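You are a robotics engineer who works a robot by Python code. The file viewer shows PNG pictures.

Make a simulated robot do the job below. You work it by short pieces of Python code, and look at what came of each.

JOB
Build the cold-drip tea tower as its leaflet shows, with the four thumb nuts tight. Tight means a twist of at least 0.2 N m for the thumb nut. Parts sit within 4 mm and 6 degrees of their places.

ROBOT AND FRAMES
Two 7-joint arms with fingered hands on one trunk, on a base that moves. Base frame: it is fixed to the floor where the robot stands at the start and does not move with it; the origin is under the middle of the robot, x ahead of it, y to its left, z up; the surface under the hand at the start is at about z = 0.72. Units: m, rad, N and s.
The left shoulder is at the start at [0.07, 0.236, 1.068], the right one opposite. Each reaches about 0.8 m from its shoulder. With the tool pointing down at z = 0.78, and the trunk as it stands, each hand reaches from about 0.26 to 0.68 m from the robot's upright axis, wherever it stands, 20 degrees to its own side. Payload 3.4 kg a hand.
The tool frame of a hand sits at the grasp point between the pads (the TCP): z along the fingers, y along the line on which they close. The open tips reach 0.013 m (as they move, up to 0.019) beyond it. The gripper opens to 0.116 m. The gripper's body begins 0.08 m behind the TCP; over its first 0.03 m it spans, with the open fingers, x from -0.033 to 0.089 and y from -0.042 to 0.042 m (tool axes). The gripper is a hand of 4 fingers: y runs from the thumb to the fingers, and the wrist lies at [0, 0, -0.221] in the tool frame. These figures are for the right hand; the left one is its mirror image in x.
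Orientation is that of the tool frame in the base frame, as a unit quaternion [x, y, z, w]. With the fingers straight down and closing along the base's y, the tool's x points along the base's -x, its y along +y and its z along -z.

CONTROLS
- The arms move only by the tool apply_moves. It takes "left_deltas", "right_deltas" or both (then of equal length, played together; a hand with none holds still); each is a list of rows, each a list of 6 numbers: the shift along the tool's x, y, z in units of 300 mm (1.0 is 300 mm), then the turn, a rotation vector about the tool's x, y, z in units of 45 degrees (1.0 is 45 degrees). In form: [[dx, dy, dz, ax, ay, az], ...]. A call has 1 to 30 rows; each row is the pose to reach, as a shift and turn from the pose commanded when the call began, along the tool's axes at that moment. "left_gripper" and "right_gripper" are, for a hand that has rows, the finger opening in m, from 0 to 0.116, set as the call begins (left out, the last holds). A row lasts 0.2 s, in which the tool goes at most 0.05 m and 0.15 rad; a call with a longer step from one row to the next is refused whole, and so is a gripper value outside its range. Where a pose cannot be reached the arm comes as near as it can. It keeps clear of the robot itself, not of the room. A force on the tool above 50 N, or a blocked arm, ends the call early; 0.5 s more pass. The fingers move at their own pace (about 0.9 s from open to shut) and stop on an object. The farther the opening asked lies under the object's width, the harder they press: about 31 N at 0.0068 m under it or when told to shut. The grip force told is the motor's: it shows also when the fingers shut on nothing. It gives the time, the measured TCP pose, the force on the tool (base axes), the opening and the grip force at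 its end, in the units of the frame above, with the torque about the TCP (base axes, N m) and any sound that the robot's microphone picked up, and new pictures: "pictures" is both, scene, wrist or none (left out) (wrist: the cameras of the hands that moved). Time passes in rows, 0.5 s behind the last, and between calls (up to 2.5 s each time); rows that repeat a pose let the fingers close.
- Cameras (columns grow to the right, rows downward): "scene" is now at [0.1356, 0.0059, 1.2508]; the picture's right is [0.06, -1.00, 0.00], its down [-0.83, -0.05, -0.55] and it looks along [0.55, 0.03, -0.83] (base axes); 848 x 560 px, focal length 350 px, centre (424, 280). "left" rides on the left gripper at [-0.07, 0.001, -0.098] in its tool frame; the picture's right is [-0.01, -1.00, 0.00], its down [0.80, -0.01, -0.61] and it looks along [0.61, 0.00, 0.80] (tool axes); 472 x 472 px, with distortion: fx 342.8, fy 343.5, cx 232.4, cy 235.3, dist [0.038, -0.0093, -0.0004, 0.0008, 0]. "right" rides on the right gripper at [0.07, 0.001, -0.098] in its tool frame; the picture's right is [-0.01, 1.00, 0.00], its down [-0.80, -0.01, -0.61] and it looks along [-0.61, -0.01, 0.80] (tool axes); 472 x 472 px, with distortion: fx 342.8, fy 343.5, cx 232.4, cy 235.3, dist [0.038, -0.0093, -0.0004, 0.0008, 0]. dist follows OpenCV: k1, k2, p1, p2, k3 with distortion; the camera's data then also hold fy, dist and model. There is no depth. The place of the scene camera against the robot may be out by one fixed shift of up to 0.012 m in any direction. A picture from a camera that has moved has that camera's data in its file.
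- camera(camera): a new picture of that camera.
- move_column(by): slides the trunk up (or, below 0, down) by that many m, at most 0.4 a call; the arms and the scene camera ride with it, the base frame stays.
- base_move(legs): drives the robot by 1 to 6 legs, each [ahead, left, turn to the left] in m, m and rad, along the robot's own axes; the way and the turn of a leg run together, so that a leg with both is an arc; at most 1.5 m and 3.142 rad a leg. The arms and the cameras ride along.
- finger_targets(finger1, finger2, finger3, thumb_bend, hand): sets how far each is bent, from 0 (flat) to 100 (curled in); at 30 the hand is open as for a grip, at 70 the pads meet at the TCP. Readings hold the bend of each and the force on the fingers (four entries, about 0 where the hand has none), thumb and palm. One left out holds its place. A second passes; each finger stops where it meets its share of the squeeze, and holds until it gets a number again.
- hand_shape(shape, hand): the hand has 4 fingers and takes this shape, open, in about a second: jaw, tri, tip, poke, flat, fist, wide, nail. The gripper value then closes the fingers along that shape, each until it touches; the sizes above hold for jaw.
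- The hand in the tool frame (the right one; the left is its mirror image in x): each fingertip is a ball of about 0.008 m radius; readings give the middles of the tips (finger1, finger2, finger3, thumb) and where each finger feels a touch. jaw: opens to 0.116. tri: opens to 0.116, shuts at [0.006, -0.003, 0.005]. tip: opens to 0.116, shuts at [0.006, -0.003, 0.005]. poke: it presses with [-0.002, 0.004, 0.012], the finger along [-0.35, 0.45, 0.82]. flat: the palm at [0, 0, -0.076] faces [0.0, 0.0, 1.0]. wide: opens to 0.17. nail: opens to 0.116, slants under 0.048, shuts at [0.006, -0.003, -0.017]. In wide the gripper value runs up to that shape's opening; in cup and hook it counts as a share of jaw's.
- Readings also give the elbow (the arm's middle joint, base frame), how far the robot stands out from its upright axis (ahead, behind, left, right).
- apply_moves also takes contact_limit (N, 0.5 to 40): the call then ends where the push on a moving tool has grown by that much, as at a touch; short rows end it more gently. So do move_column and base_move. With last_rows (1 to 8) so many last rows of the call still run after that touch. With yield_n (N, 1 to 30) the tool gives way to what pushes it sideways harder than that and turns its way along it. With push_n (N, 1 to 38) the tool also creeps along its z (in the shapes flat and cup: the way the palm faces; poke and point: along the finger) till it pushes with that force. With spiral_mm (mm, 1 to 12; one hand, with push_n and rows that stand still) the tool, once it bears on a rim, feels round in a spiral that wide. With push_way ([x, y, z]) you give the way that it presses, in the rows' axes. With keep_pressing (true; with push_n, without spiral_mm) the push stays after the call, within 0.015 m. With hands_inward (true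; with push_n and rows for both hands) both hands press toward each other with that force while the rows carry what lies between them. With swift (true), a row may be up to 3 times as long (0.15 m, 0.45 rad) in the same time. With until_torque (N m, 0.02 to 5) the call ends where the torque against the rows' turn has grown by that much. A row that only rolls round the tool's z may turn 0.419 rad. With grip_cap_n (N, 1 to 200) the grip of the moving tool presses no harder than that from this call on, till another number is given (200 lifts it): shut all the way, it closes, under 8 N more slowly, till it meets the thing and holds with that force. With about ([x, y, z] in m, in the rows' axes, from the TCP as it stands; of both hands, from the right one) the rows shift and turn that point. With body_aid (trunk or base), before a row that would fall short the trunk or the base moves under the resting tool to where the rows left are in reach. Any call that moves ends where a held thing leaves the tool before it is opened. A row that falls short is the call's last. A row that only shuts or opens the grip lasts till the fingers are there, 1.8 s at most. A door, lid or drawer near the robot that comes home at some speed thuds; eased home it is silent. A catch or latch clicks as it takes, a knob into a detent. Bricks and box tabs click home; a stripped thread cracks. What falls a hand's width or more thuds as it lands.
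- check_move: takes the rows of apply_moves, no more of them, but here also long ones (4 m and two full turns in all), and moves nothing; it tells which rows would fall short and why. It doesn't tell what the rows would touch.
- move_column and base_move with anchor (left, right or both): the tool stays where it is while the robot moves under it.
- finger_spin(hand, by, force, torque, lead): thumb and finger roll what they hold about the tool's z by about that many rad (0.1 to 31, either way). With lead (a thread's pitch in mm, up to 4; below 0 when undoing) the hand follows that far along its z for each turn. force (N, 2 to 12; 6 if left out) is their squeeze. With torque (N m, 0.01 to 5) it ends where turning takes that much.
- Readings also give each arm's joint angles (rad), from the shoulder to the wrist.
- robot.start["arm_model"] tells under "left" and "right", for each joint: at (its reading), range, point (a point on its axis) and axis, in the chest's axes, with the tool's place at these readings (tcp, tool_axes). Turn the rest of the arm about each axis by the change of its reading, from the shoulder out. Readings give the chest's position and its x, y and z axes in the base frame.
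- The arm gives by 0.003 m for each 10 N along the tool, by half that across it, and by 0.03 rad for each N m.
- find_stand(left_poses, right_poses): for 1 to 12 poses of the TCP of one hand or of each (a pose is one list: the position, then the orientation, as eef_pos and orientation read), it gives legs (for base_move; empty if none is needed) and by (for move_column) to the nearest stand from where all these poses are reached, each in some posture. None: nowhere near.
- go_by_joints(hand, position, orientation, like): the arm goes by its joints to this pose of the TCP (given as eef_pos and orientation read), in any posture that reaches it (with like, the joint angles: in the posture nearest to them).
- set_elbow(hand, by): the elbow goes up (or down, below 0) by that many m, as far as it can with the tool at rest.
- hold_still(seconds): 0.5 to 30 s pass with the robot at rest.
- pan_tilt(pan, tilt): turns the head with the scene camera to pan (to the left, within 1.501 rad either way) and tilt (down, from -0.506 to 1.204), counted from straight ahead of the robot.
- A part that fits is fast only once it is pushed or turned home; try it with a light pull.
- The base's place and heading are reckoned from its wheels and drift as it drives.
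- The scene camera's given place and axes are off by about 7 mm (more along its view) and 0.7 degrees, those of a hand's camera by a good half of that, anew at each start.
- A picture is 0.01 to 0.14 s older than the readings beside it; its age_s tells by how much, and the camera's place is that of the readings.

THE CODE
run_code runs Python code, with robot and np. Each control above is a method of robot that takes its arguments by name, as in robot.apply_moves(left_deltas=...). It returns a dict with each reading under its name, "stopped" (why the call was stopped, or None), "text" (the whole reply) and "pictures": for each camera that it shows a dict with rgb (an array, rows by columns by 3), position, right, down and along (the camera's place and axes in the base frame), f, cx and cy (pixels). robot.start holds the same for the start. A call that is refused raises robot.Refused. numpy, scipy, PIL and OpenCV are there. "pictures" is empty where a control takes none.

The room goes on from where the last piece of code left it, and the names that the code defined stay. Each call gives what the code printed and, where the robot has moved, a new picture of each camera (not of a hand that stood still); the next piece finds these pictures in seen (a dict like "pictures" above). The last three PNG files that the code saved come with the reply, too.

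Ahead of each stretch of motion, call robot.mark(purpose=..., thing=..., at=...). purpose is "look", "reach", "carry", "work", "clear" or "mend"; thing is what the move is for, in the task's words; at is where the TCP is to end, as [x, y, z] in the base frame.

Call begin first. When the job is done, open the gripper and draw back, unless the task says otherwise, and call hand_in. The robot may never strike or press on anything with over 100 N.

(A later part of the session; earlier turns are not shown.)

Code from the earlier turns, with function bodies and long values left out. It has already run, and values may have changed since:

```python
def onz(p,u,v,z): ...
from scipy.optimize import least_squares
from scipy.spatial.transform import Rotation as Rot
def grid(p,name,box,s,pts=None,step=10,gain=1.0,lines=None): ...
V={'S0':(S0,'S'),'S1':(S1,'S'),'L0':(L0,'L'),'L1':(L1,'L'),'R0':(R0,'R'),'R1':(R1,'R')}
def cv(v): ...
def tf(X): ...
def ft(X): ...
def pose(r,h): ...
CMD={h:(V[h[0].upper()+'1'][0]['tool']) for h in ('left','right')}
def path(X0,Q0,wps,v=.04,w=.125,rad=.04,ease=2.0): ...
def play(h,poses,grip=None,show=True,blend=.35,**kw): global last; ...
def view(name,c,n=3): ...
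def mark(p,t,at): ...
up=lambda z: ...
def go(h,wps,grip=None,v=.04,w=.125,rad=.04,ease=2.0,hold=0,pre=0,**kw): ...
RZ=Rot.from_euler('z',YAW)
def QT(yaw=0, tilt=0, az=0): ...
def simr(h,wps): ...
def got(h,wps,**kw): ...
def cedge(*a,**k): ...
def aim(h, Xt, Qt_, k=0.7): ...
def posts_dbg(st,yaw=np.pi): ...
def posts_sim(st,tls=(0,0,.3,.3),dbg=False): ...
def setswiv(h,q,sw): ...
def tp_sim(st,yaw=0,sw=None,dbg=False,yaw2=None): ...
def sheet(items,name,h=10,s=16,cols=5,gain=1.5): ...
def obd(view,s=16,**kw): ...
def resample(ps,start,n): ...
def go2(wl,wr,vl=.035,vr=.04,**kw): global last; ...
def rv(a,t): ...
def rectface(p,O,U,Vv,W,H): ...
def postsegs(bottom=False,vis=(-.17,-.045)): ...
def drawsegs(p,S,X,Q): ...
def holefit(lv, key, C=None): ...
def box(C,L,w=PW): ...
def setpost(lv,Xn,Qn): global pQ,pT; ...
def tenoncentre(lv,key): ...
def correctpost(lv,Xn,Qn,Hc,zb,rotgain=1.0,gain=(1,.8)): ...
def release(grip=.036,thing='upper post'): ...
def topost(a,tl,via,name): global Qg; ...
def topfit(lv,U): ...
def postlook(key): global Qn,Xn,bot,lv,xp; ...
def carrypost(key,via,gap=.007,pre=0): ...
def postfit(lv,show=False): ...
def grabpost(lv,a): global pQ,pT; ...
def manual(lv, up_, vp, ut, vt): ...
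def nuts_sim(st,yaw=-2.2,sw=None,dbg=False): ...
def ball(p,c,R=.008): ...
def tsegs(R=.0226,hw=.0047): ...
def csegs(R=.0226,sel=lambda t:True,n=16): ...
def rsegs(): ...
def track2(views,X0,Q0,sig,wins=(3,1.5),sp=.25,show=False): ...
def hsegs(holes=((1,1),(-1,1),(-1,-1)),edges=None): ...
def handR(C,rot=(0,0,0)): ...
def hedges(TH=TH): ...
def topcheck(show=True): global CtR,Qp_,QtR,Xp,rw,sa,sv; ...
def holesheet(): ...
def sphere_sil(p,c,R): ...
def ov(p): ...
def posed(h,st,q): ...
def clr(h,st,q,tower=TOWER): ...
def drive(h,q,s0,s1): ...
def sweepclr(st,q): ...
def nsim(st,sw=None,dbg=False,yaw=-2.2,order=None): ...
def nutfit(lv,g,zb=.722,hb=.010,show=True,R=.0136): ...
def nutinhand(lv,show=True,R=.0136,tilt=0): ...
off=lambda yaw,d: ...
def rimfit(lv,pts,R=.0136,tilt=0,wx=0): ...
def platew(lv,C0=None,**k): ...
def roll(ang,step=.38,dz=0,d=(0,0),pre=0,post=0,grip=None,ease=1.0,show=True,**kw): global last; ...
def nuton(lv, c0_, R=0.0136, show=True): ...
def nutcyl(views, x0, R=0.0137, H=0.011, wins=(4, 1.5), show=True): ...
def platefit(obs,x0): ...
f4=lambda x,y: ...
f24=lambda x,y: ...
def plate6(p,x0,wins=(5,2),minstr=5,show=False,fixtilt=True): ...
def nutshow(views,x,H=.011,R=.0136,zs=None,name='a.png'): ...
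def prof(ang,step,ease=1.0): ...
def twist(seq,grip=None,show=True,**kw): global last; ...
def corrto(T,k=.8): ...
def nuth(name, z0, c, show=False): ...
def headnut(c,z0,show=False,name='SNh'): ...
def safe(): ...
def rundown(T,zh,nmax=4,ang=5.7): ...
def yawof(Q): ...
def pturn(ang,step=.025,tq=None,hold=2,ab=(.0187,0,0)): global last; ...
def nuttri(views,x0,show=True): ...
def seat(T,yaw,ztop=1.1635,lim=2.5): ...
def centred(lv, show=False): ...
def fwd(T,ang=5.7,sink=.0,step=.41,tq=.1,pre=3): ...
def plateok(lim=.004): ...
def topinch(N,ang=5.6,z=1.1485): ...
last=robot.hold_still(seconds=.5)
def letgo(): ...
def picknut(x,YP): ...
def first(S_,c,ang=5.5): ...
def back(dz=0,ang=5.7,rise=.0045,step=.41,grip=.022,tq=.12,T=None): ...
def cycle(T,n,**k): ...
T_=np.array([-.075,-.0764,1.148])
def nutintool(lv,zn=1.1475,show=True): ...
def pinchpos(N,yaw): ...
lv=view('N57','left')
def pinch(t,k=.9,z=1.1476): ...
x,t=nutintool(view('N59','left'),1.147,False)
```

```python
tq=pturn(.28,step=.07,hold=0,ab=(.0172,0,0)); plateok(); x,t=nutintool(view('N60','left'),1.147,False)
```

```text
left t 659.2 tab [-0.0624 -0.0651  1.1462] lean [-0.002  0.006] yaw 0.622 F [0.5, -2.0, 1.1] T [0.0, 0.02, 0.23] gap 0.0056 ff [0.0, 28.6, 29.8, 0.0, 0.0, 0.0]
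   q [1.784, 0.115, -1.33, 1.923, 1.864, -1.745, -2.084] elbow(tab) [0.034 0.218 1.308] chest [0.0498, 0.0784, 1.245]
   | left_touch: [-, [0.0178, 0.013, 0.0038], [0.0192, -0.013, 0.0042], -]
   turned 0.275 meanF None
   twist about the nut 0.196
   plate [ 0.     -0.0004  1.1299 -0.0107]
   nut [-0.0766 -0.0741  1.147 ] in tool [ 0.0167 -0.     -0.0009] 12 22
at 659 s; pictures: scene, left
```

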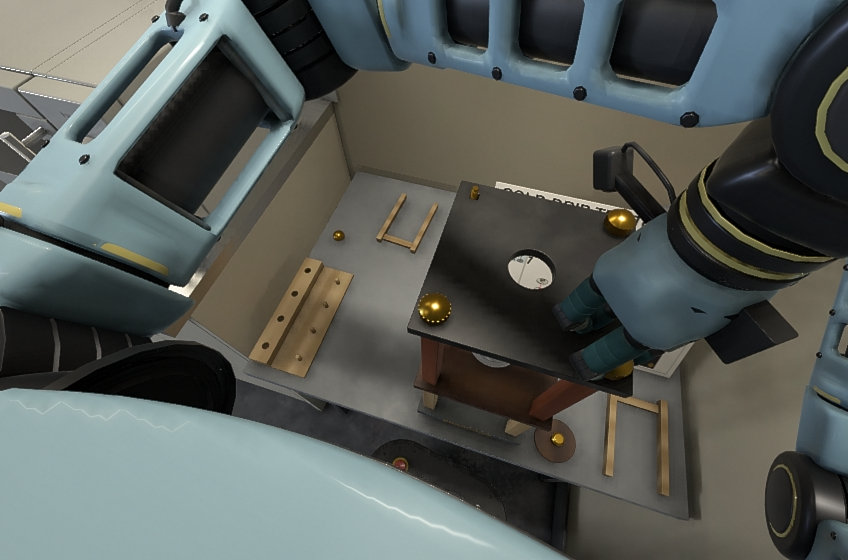

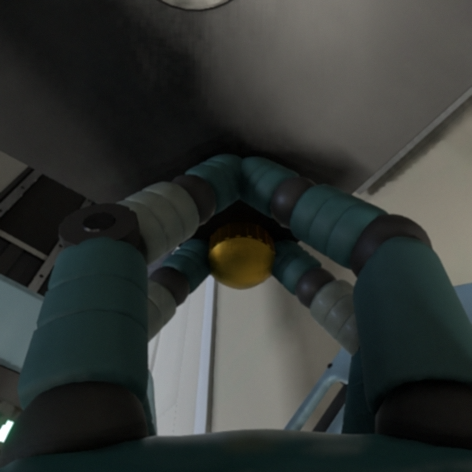

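```python
tq=pturn(.30,step=.075,hold=2,ab=(.0172,0,0)); plateok(); x,t=nutintool(view('N61','left'),1.147,False); print([l for l in last['text'].split('\n') if 'sound' in l.lower()])
```

```text
left t 660.7 tab [-0.0595 -0.0697  1.1471] lean [-0.001  0.004] yaw 0.327 F [-0.4, -1.9, -1.4] T [0.03, -0.01, 0.3] gap 0.0056 ff [0.0, 28.9, 30.0, 0.0, 0.0, 0.1]
   q [1.752, 0.093, -1.307, 1.902, 1.836, -1.775, -2.377] elbow(tab) [0.037 0.213 1.302] chest [0.0502, 0.0784, 1.2449]
   | left_touch: [-, [0.0175, 0.0132, 0.0036], [0.0189, -0.0127, 0.0038], -]
   turned 0.294 meanF [0.27, -0.87, -1.16]
   twist about the nut 0.284
   plate [ 0.0002 -0.0007  1.13   -0.0124]
   nut [-0.0759 -0.0752  1.147 ] in tool [ 0.0174 -0.      0.0001] 16 22
[]
at 661 s; pictures: scene, left
```

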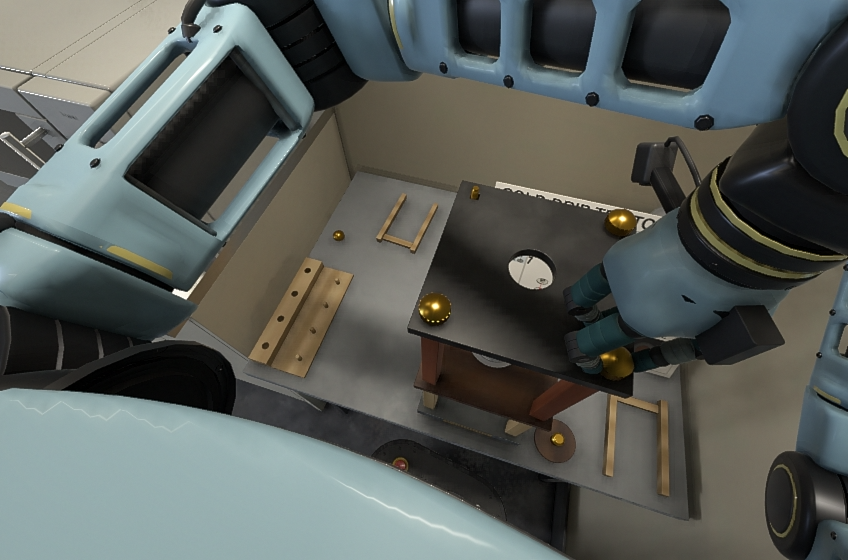

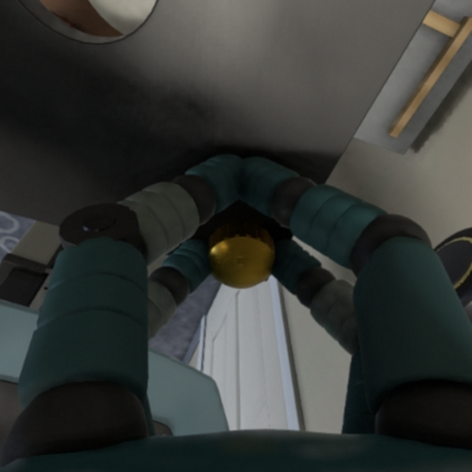

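```python
X,Q=CMD['left']; mark('clear','thumb nut',X+up(.035))
r=play('left',[(X+up(.0005),Q),(X+up(.0015),Q),(X+up(.003),Q)]+path(X+up(.003),Q,[(X+up(.028),Q)],v=.014,ease=1),grip=.042)
plateok(); NF=np.array([.075,-.0767,1.1485]); y1=1.6; Tp=pinchpos(NF,y1)
w=[(Tp+[-.03,0,.03],QT(y1-.2)),(Tp+up(.024),QT(y1)),(Tp+up(.001),QT(y1))]; simr('left',w)
mark('reach','thumb nut',ft(Tp))
r=got('left',w,v=.02,rad=.012,ease=2.5)
lv=view('N62','left'); x,t=nutintool(lv,1.147)
```

```text
left t 663.2 tab [-0.06   -0.068   1.1741] lean [-0.001  0.006] yaw 0.315 F [-0.2, -0.3, 0.8] T [-0.06, -0.02, 0.01] gap 0.0428 ff [0.0, 0.1, 0.0, 0.0, 0.0, 0.0]
   q [1.855, 0.101, -1.302, 1.859, 1.932, -1.768, -2.417] elbow(tab) [0.03  0.215 1.331] chest [0.0501, 0.0787, 1.2453]
   plate [ 0.0002 -0.0015  1.1303 -0.0023]
sim err 0.000 jl 0.24 sw 0.15 E [0.03 0.24 1.33] q [ 1.87  0.21 -1.52  1.57  1.87 -1.68 -1.58] {}
left t 666.8 tab [ 0.0741 -0.0612  1.1505] lean [0.003 0.   ] yaw 1.594 F [0.0, 0.5, -0.9] T [-0.01, 0.02, 0.0] gap 0.0428 ff [0.0, 0.0, 0.0, 0.0, 0.1, 0.0]
   q [1.887, 0.202, -1.522, 1.564, 1.874, -1.681, -1.581] elbow(tab) [0.029 0.241 1.332] chest [0.0509, 0.079, 1.2435]
   nut [ 0.0748 -0.078   1.147 ] in tool [ 0.0169 -0.0011  0.0034] 20 23
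at 667 s; pictures: scene, left, q.png, a.png
```

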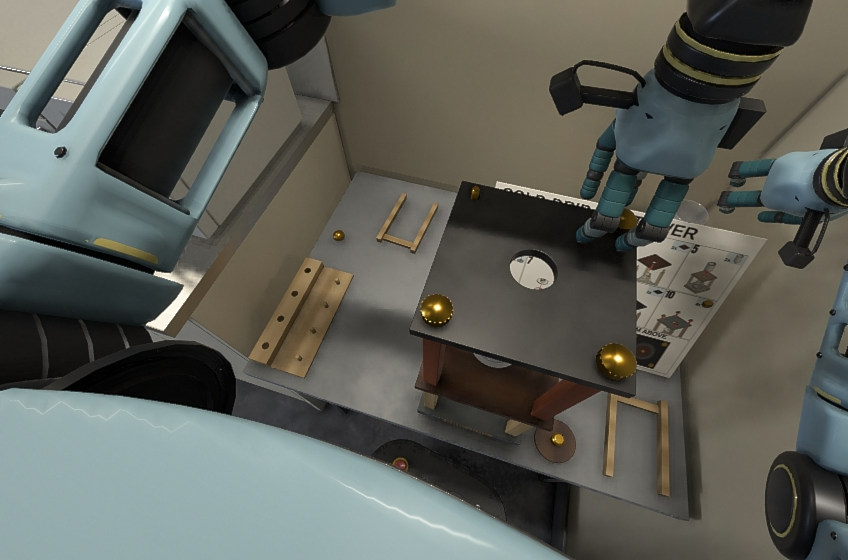

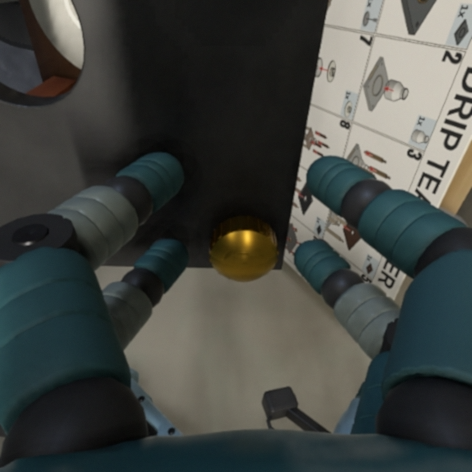

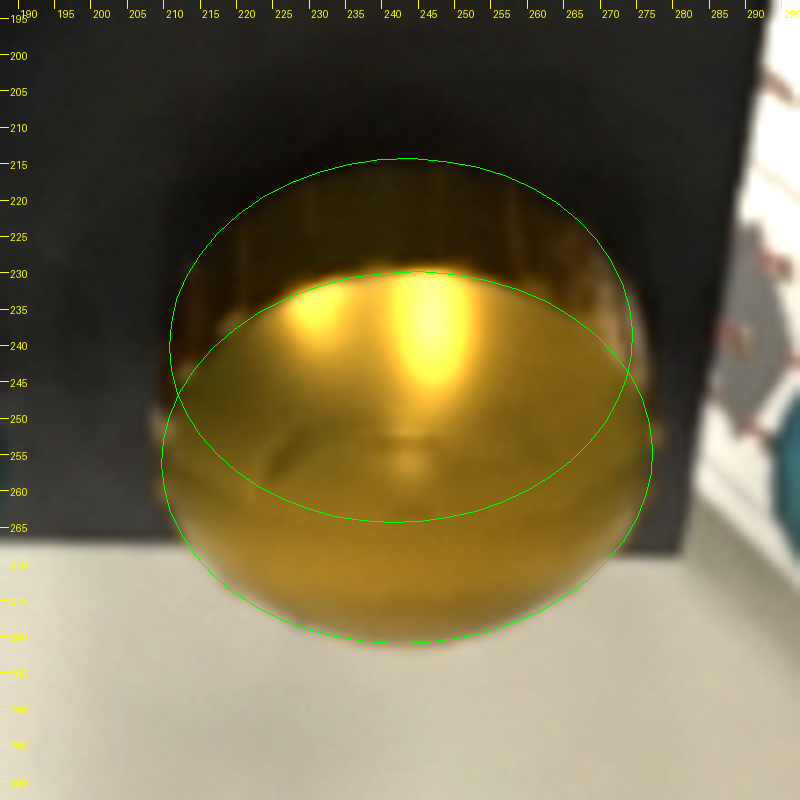

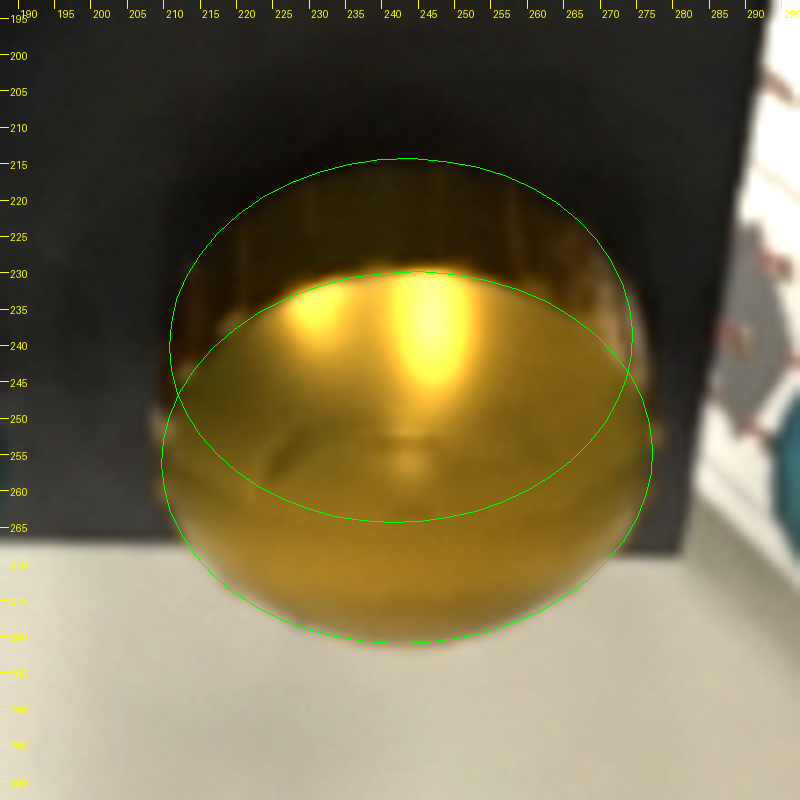

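```python
def pinch(t,k=.85,z=1.1476,x0=.0176):
    X,Q=CMD['left']; dz=np.clip(pose(last,'left')[0][2]-z,-.002,.004)*.8
    r=play('left',[(X+Q.apply([k*(t[0]-x0),k*(t[1]-.0002),dz]),Q)]*9,grip=0.0,grip_cap_n=200,blend=0)
    return nutintool(view('Nr','left'),1.147,False)
mark('work','thumb nut',ft(Tp))
x,t=pinch(t); a0=V['Nr'][0]['rgb']
tq=pturn(.28,step=.07,hold=2,tq=.34,ab=(.0175,0,0)); plateok(); lv=view('N63','left'); x,t=nutintool(lv,1.147,False)
grid(np.hstack([a0[200:310,180:300],lv['rgb'][200:310,180:300]]),'a.png',(0,0,240,110),7,gain=2.2)
```

```text
left t 669.1 tab [ 0.0749 -0.0584  1.1478] lean [0.004 0.002] yaw 1.594 F [-0.9, -1.1, -1.1] T [0.02, 0.01, -0.05] gap 0.0054 ff [0.1, 21.9, 21.7, 0.0, 0.0, 0.0]
   q [1.881, 0.204, -1.524, 1.567, 1.869, -1.677, -1.583] elbow(tab) [0.029 0.242 1.327] chest [0.0508, 0.0787, 1.2435]
   | left_touch: [-, [0.0181, 0.0139, 0.0044], [0.017, -0.0131, 0.0037], -]
   nut [ 0.0752 -0.0751  1.147 ] in tool [0.0162 0.0005 0.0006] 13 23
left t 671.4 tab [ 0.079  -0.0599  1.1491] lean [ 0.001 -0.001] yaw 1.318 F [-2.8, -4.2, -2.0] T [0.01, 0.03, -0.03] gap 0.0001 ff [0.1, 0.0, 0.0, 0.1, 0.1, 0.0]
   q [1.854, 0.201, -1.494, 1.545, 1.843, -1.703, -1.871] elbow(tab) [0.035 0.241 1.324] chest [0.0494, 0.0779, 1.2439]
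   turned 0.275 meanF [-0.86, -4.31, 2.46]
   twist about the nut -0.045
   plate [ 0.0039 -0.0009  1.1267  0.0111]
   nut [ 0.0723 -0.0841  1.147 ] in tool [0.0256 0.0011 0.002 ] 11 23
at 672 s; pictures: scene, left, a.png
```

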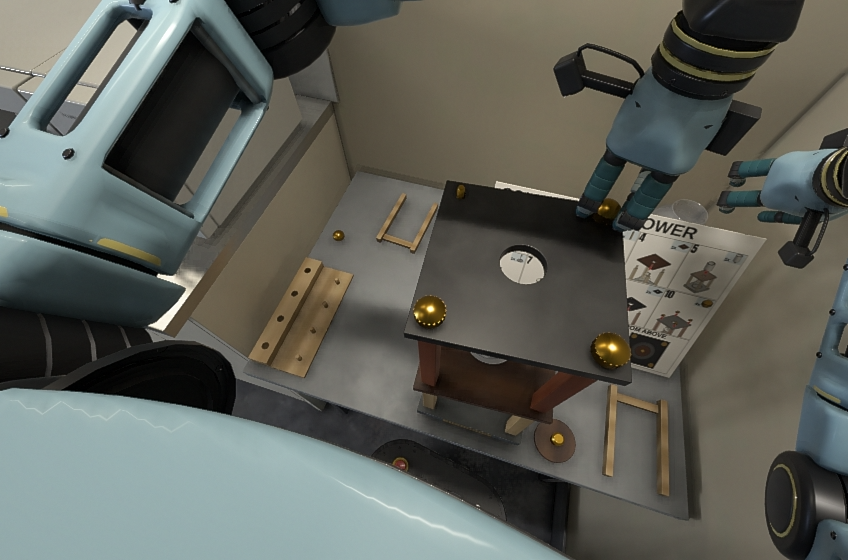

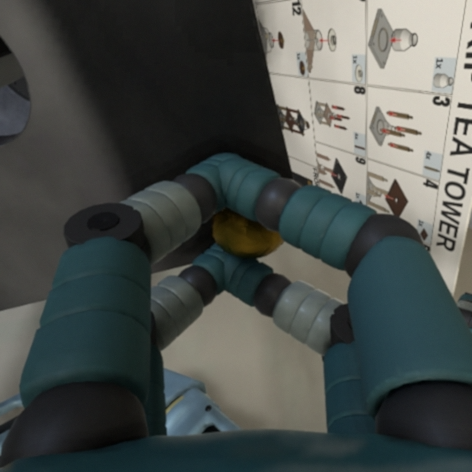

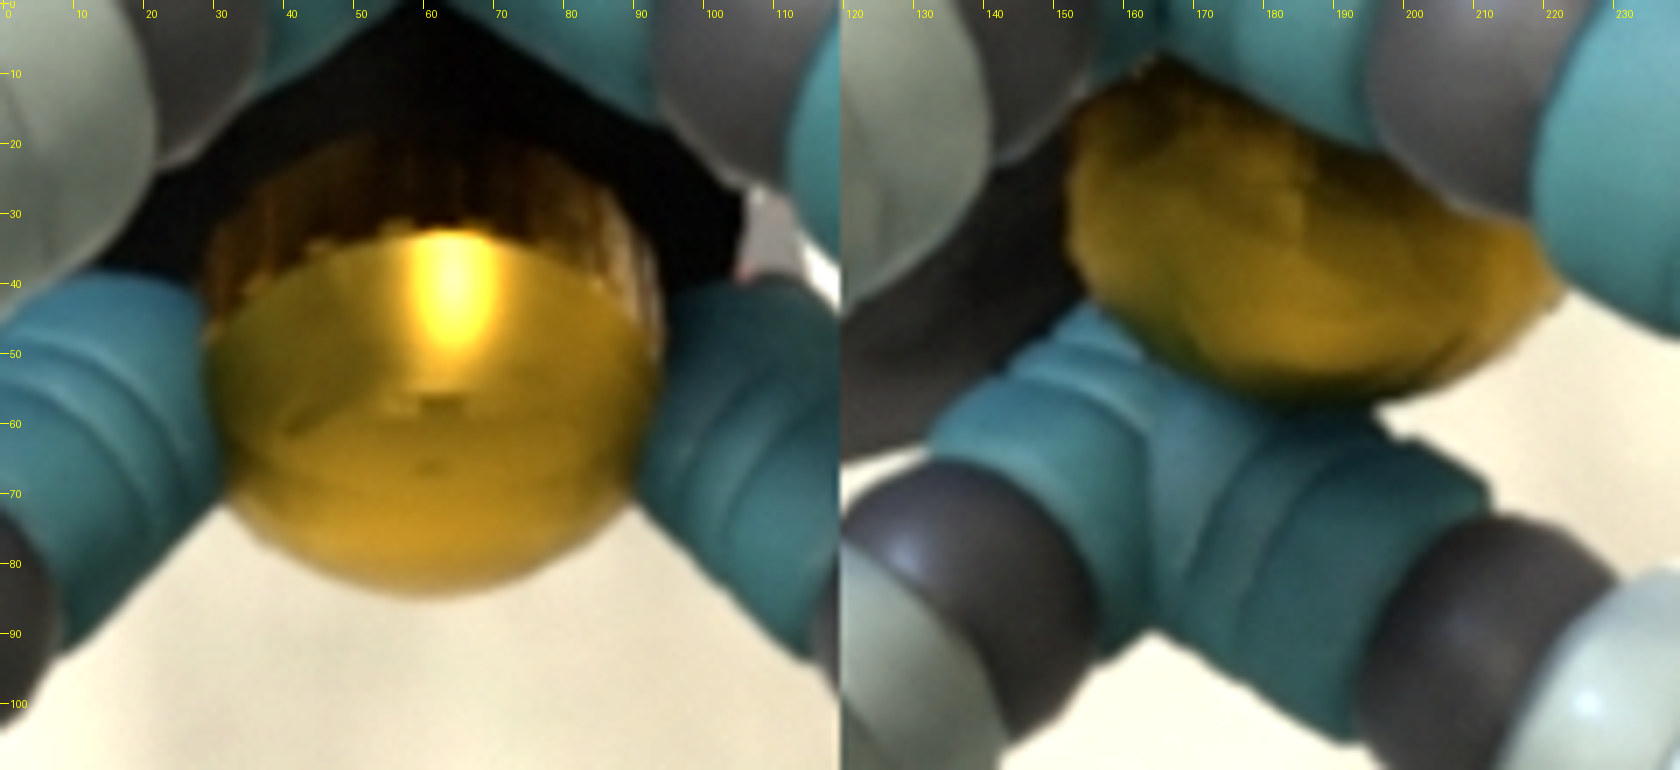

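```python
print(last['left_fingertips'])
sv=view('SN63','scene'); p=plate6(sv,[.006,.007,1.131,.06],wins=(10,5,2)); print(p[:2]+Rot.from_euler('z',p[3]).apply([.075,-.075,0])[:2])
mark('mend','top plate',ft([.072,-.075,1.149]))
X,Q=CMD['left']
r=go('left',[(X+RZ.apply([-.0065,-.0150,0]),Q)],v=.002,ease=1.5,blend=0,hold=2); print(last['left_mean force'],last['left_fingertips'])
plateok(); lv=view('N64','left'); grid(lv,'a.png',(160,150,320,300),6,gain=2)
```

```text
[[-0.019, 0.0047, 0.0053], [0.0192, 0.0033, 0.0031], [0.0184, -0.0064, 0.0027], [-0.0186, -0.0028, 0.003]]
plate6 [0.0014 0.0079 1.1324 0.0703] [9, 21, 22, 19] 17
[ 0.0815 -0.0617]
left t 674.7 tab [ 0.0734 -0.0748  1.1488] lean [ 0.003 -0.003] yaw 1.318 F [-1.2, -1.1, 2.1] T [-0.04, 0.01, 0.01] gap 0.0001 ff [0.0, 0.0, 0.1, 0.0, 0.0, 0.0]
   q [1.852, 0.148, -1.489, 1.51, 1.84, -1.703, -1.854] elbow(tab) [0.031 0.227 1.324] chest [0.0496, 0.0775, 1.2445]
[-0.8, -0.23, 1.68] [[-0.0194, 0.0072, 0.006], [0.0187, 0.0074, 0.0037], [0.0188, 0.0026, -0.0023], [-0.0199, 0.0037, -0.0001]]
   plate [ 0.0009 -0.0018  1.1305  0.0109]
at 675 s; pictures: scene, left, a.png
```

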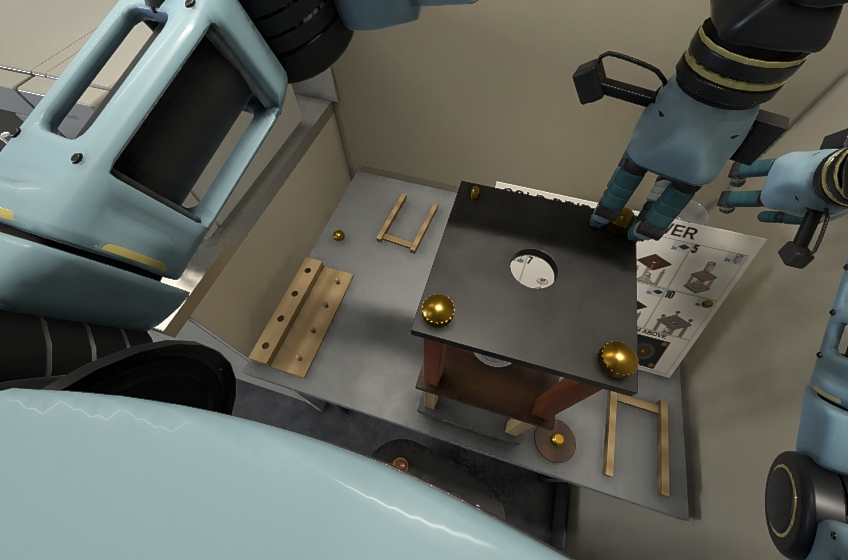

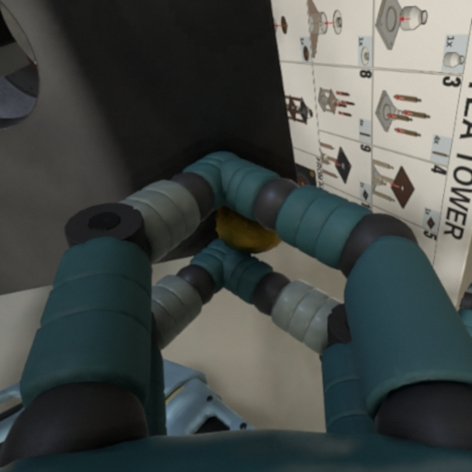

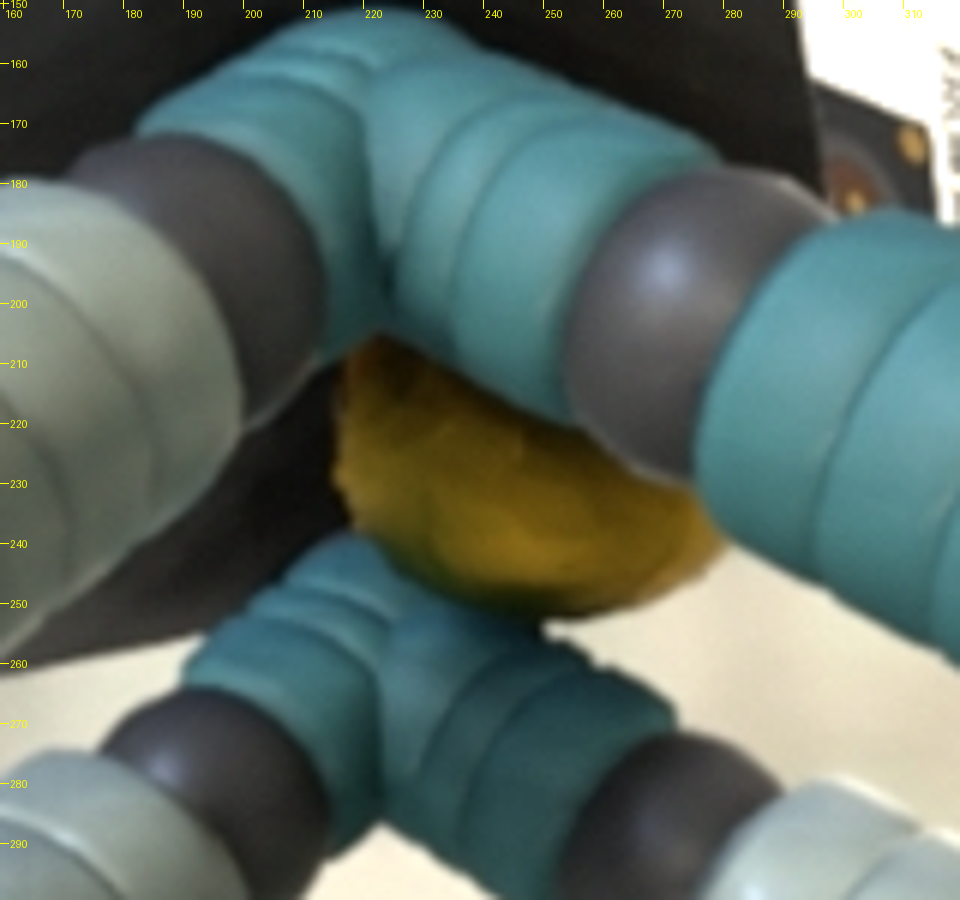

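```python
X,Q=CMD['left']; mark('mend','thumb nut',ft(pinchpos(NF,1.6)))
r=go('left',[(X+up(.020),Q)],v=.003,ease=1.5,contact_limit=6)
if not r['stopped'] and plateok():
    NF=np.array([.0752,-.0768,1.1476]); y1=1.6; Tp=pinchpos(NF,y1)
    r=go('left',[aim('left',Tp+up(.022),QT(y1),k=.3),aim('left',Tp,QT(y1),k=.3)],v=.008,ease=2,rad=.004,grip=.042)
    lv=view('N65','left'); x,t=nutintool(lv,1.147)
```

```text
left t 677.0 tab [ 0.0748 -0.0745  1.1689] lean [ 0.001 -0.001] yaw 1.318 F [-0.2, -0.2, 0.1] T [0.01, -0.03, 0.01] gap 0.0001 ff [0.0, 0.1, 0.0, 0.0, 0.0, 0.1]
   q [1.895, 0.138, -1.477, 1.471, 1.876, -1.731, -1.873] elbow(tab) [0.028 0.226 1.333] chest [0.0498, 0.0794, 1.2429]
   plate [ 0.0001 -0.0014  1.1302  0.0031]
left t 678.8 tab [ 0.0734 -0.0577  1.1474] lean [ 0.002 -0.001] yaw 1.594 F [-1.2, 0.2, 0.5] T [0.04, -0.03, 0.01] gap 0.0423 ff [0.0, 0.1, 0.0, 0.1, 0.0, 0.1]
   q [1.881, 0.211, -1.524, 1.576, 1.873, -1.676, -1.58] elbow(tab) [0.032 0.245 1.329] chest [0.0504, 0.0792, 1.2436]
   nut [ 0.0752 -0.0763  1.147 ] in tool [ 0.0184 -0.0012  0.0005] 22 23
at 679 s; pictures: scene, left, q.png, a.png
```

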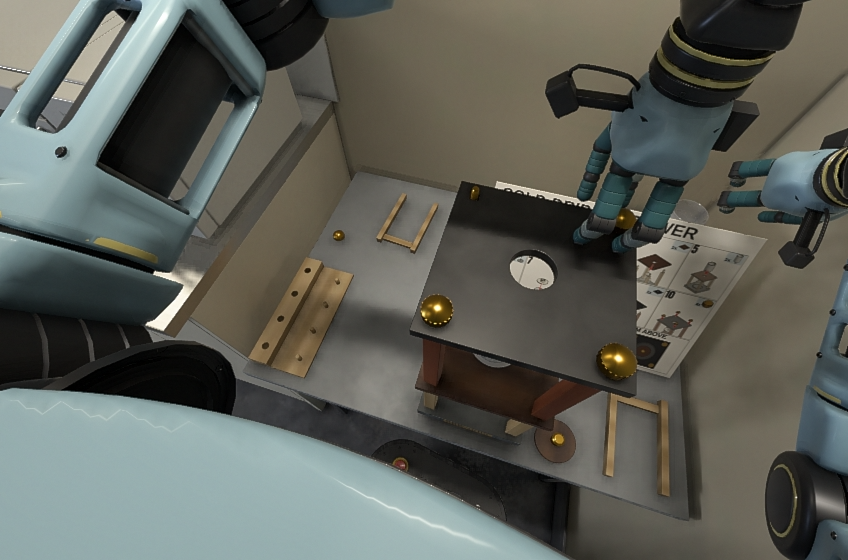

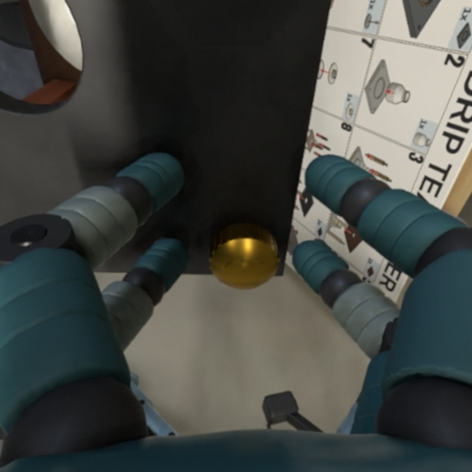

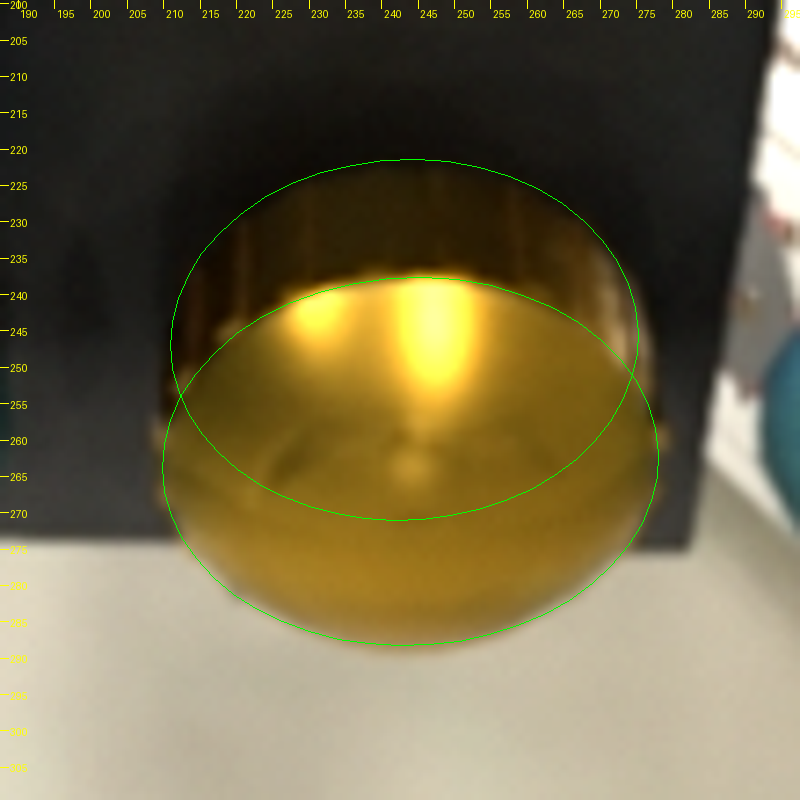

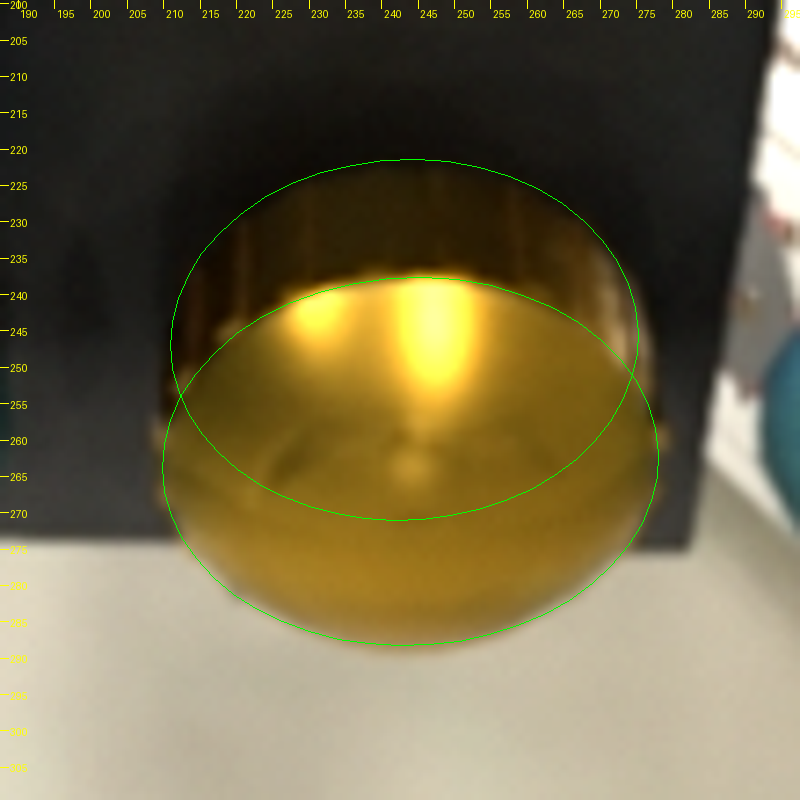

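```python
X,Q=CMD['left']; mark('work','thumb nut',X)
r=play('left',[(X+Q.apply([0,-.0008,0]),Q)]*12,grip=0.0,grip_cap_n=200,blend=0)
lv=view('N66','left'); x,t=nutintool(lv,1.147,False); a0=lv['rgb']
grid(a0[200:310,180:300],'a.png',(0,0,120,110),7,gain=2.2)
```

```text
left t 686.1 tab [ 0.075  -0.0585  1.1481] lean [ 0.002 -0.001] yaw 1.594 F [-0.7, -0.9, -0.4] T [-0.02, -0.01, -0.05] gap 0.007 ff [0.0, 27.2, 26.9, 0.0, 0.0, 0.0]
   q [1.881, 0.209, -1.524, 1.569, 1.873, -1.677, -1.587] elbow(tab) [0.032 0.245 1.329] chest [0.0503, 0.079, 1.2435]
   | left_touch: [-, [0.0186, 0.0129, 0.0043], [0.0169, -0.0142, 0.0037], -]
   nut [ 0.076  -0.0758  1.147 ] in tool [ 0.0167 -0.0007  0.0012] 19 23
at 687 s; pictures: scene, left, a.png
```

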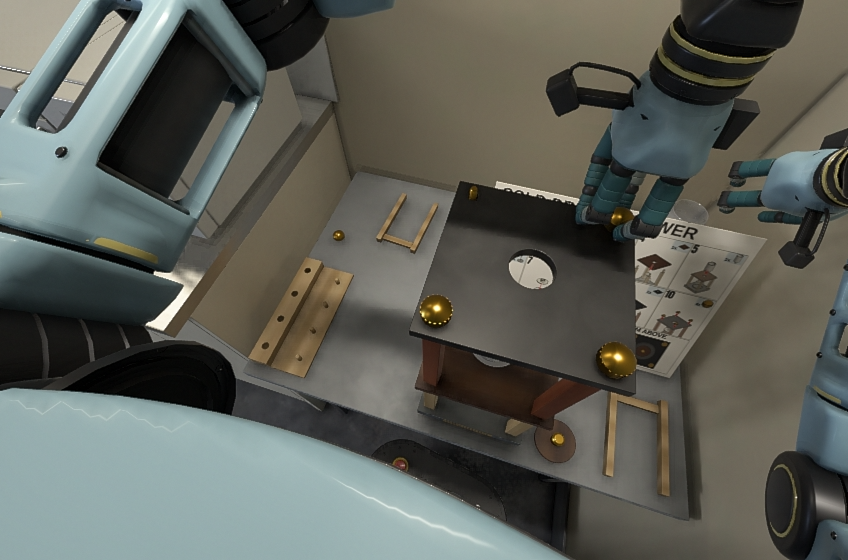

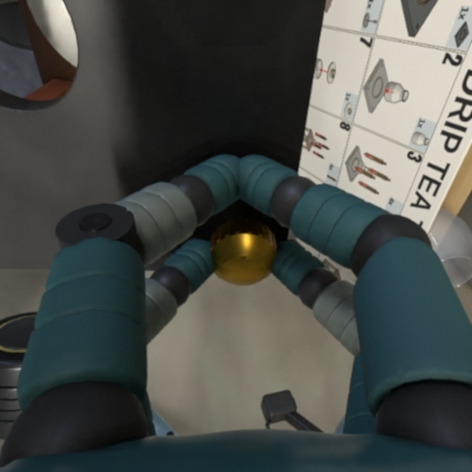

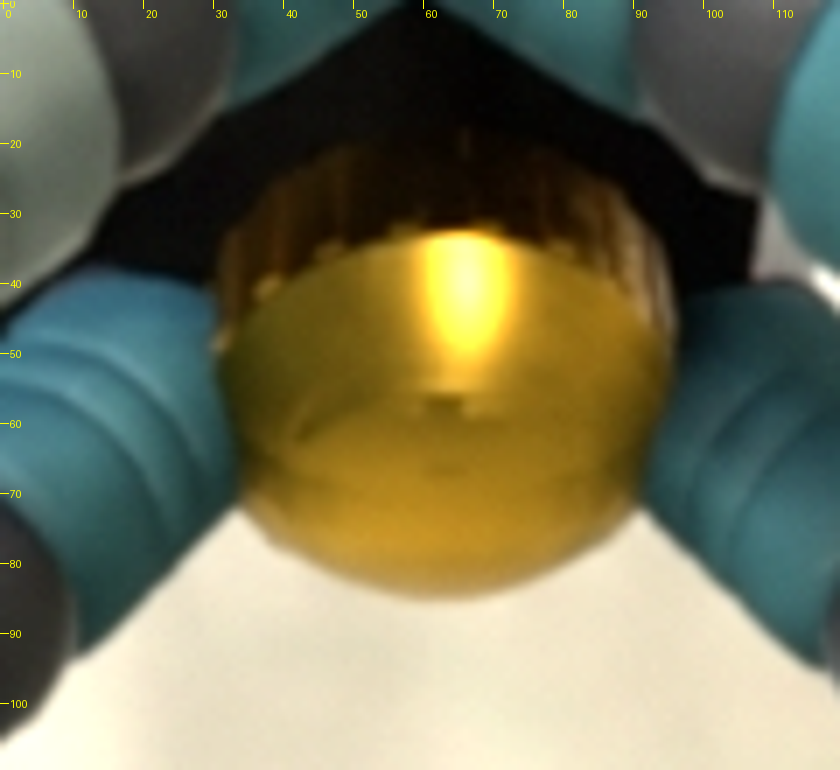

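```python
X,Q=CMD['left']
r=play('left',[(X,Q)]*2+[(X+Q.apply([-.0012,-.0003,.0003]),Q)]*2,grip=.034,blend=0)
lv=view('N67','left'); x,t=nutintool(lv,1.147)
```

```text
left t 690.7 tab [ 0.0761 -0.0569  1.1484] lean [ 0.002 -0.001] yaw 1.594 F [0.1, -0.3, -0.2] T [-0.02, 0.02, 0.02] gap 0.0343 ff [0.0, 0.0, 0.0, 0.0, 0.0, 0.1]
   q [1.881, 0.211, -1.524, 1.569, 1.873, -1.677, -1.587] elbow(tab) [0.032 0.245 1.33 ] chest [0.0503, 0.0792, 1.2436]
   nut [ 0.0753 -0.0759  1.147 ] in tool [0.0189 0.0008 0.0011] 23 23
at 691 s; pictures: scene, left, q.png, a.png
```

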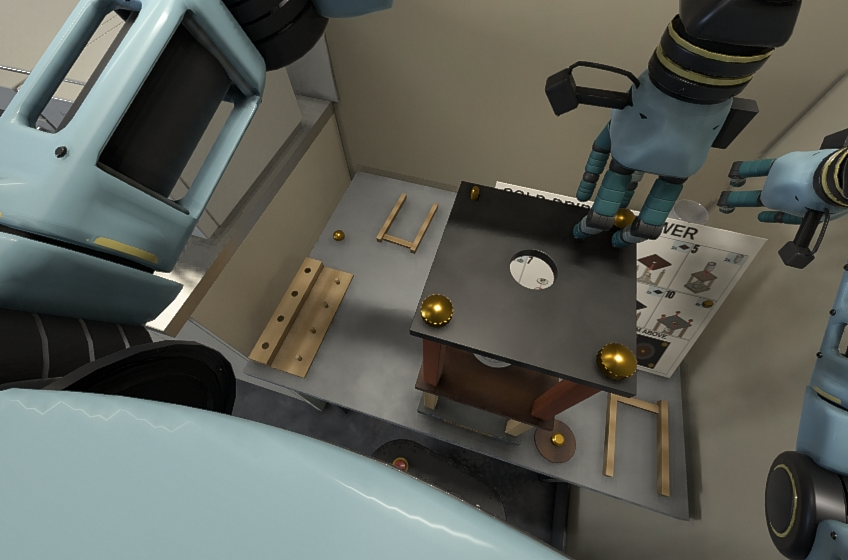

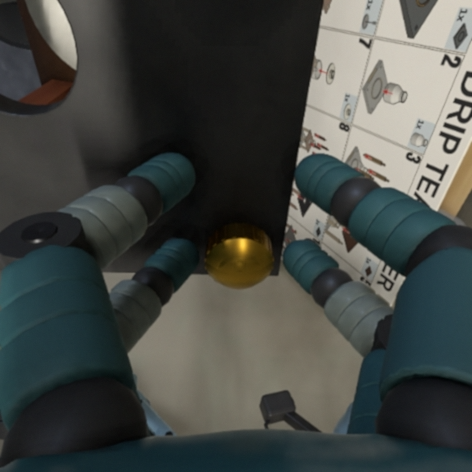

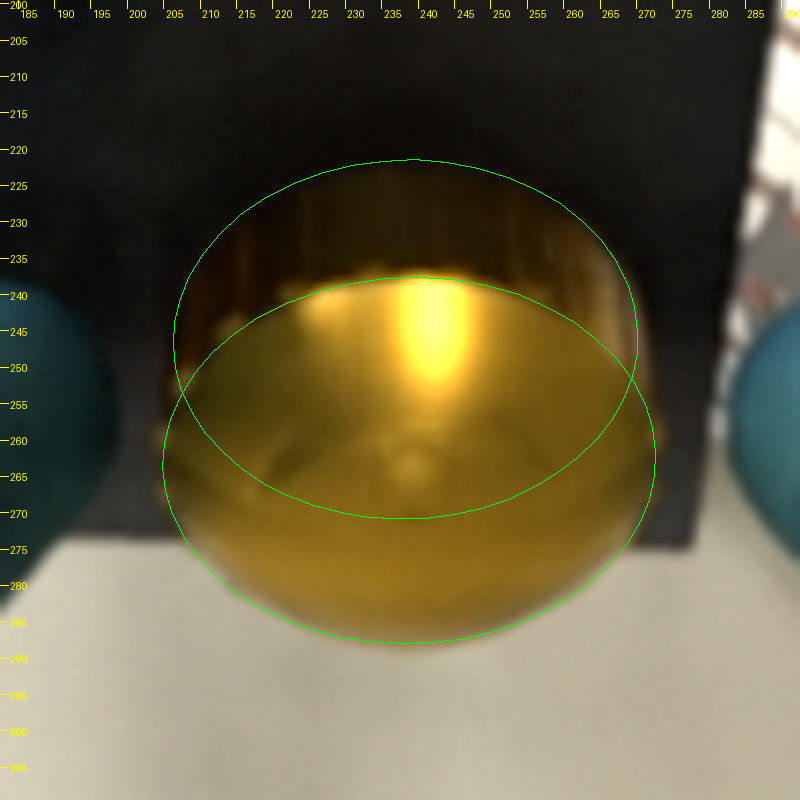

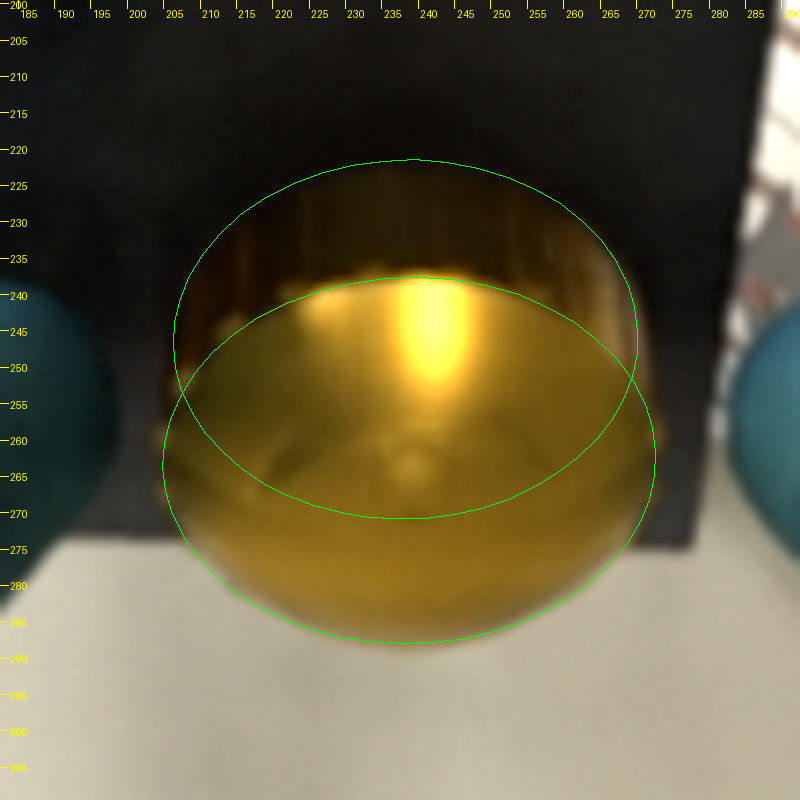

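```python
X,Q=CMD['left']
r=play('left',[(X,Q)]*11,grip=0.0,grip_cap_n=200,blend=0)
lv=view('N68','left'); x,t=nutintool(lv,1.147,False); a0=lv['rgb']
if .0175<t[0]<.0192:
    tq=pturn(.18,step=.06,hold=2,tq=.33,ab=(t[0],0,0)); plateok(); lv=view('N69','left'); x,t=nutintool(lv,1.147,False)
grid(np.hstack([a0[200:310,180:300],lv['rgb'][200:310,180:300]]),'a.png',(0,0,240,110),7,gain=2.2)
```

```text
left t 697.8 tab [ 0.0764 -0.0571  1.1479] lean [ 0.002 -0.001] yaw 1.594 F [-1.2, 1.0, -2.3] T [0.07, -0.07, -0.04] gap 0.0078 ff [0.0, 26.1, 25.7, 0.0, 0.0, 0.0]
   q [1.881, 0.213, -1.524, 1.571, 1.871, -1.677, -1.588] elbow(tab) [0.032 0.245 1.33 ] chest [0.0505, 0.0795, 1.2435]
   | left_touch: [-, [0.0195, 0.0148, 0.0038], [0.0199, -0.0122, 0.0036], -]
   nut [ 0.0755 -0.0776  1.147 ] in tool [0.0208 0.0009 0.0006] 16 23
at 699 s; pictures: scene, left, a.png
```

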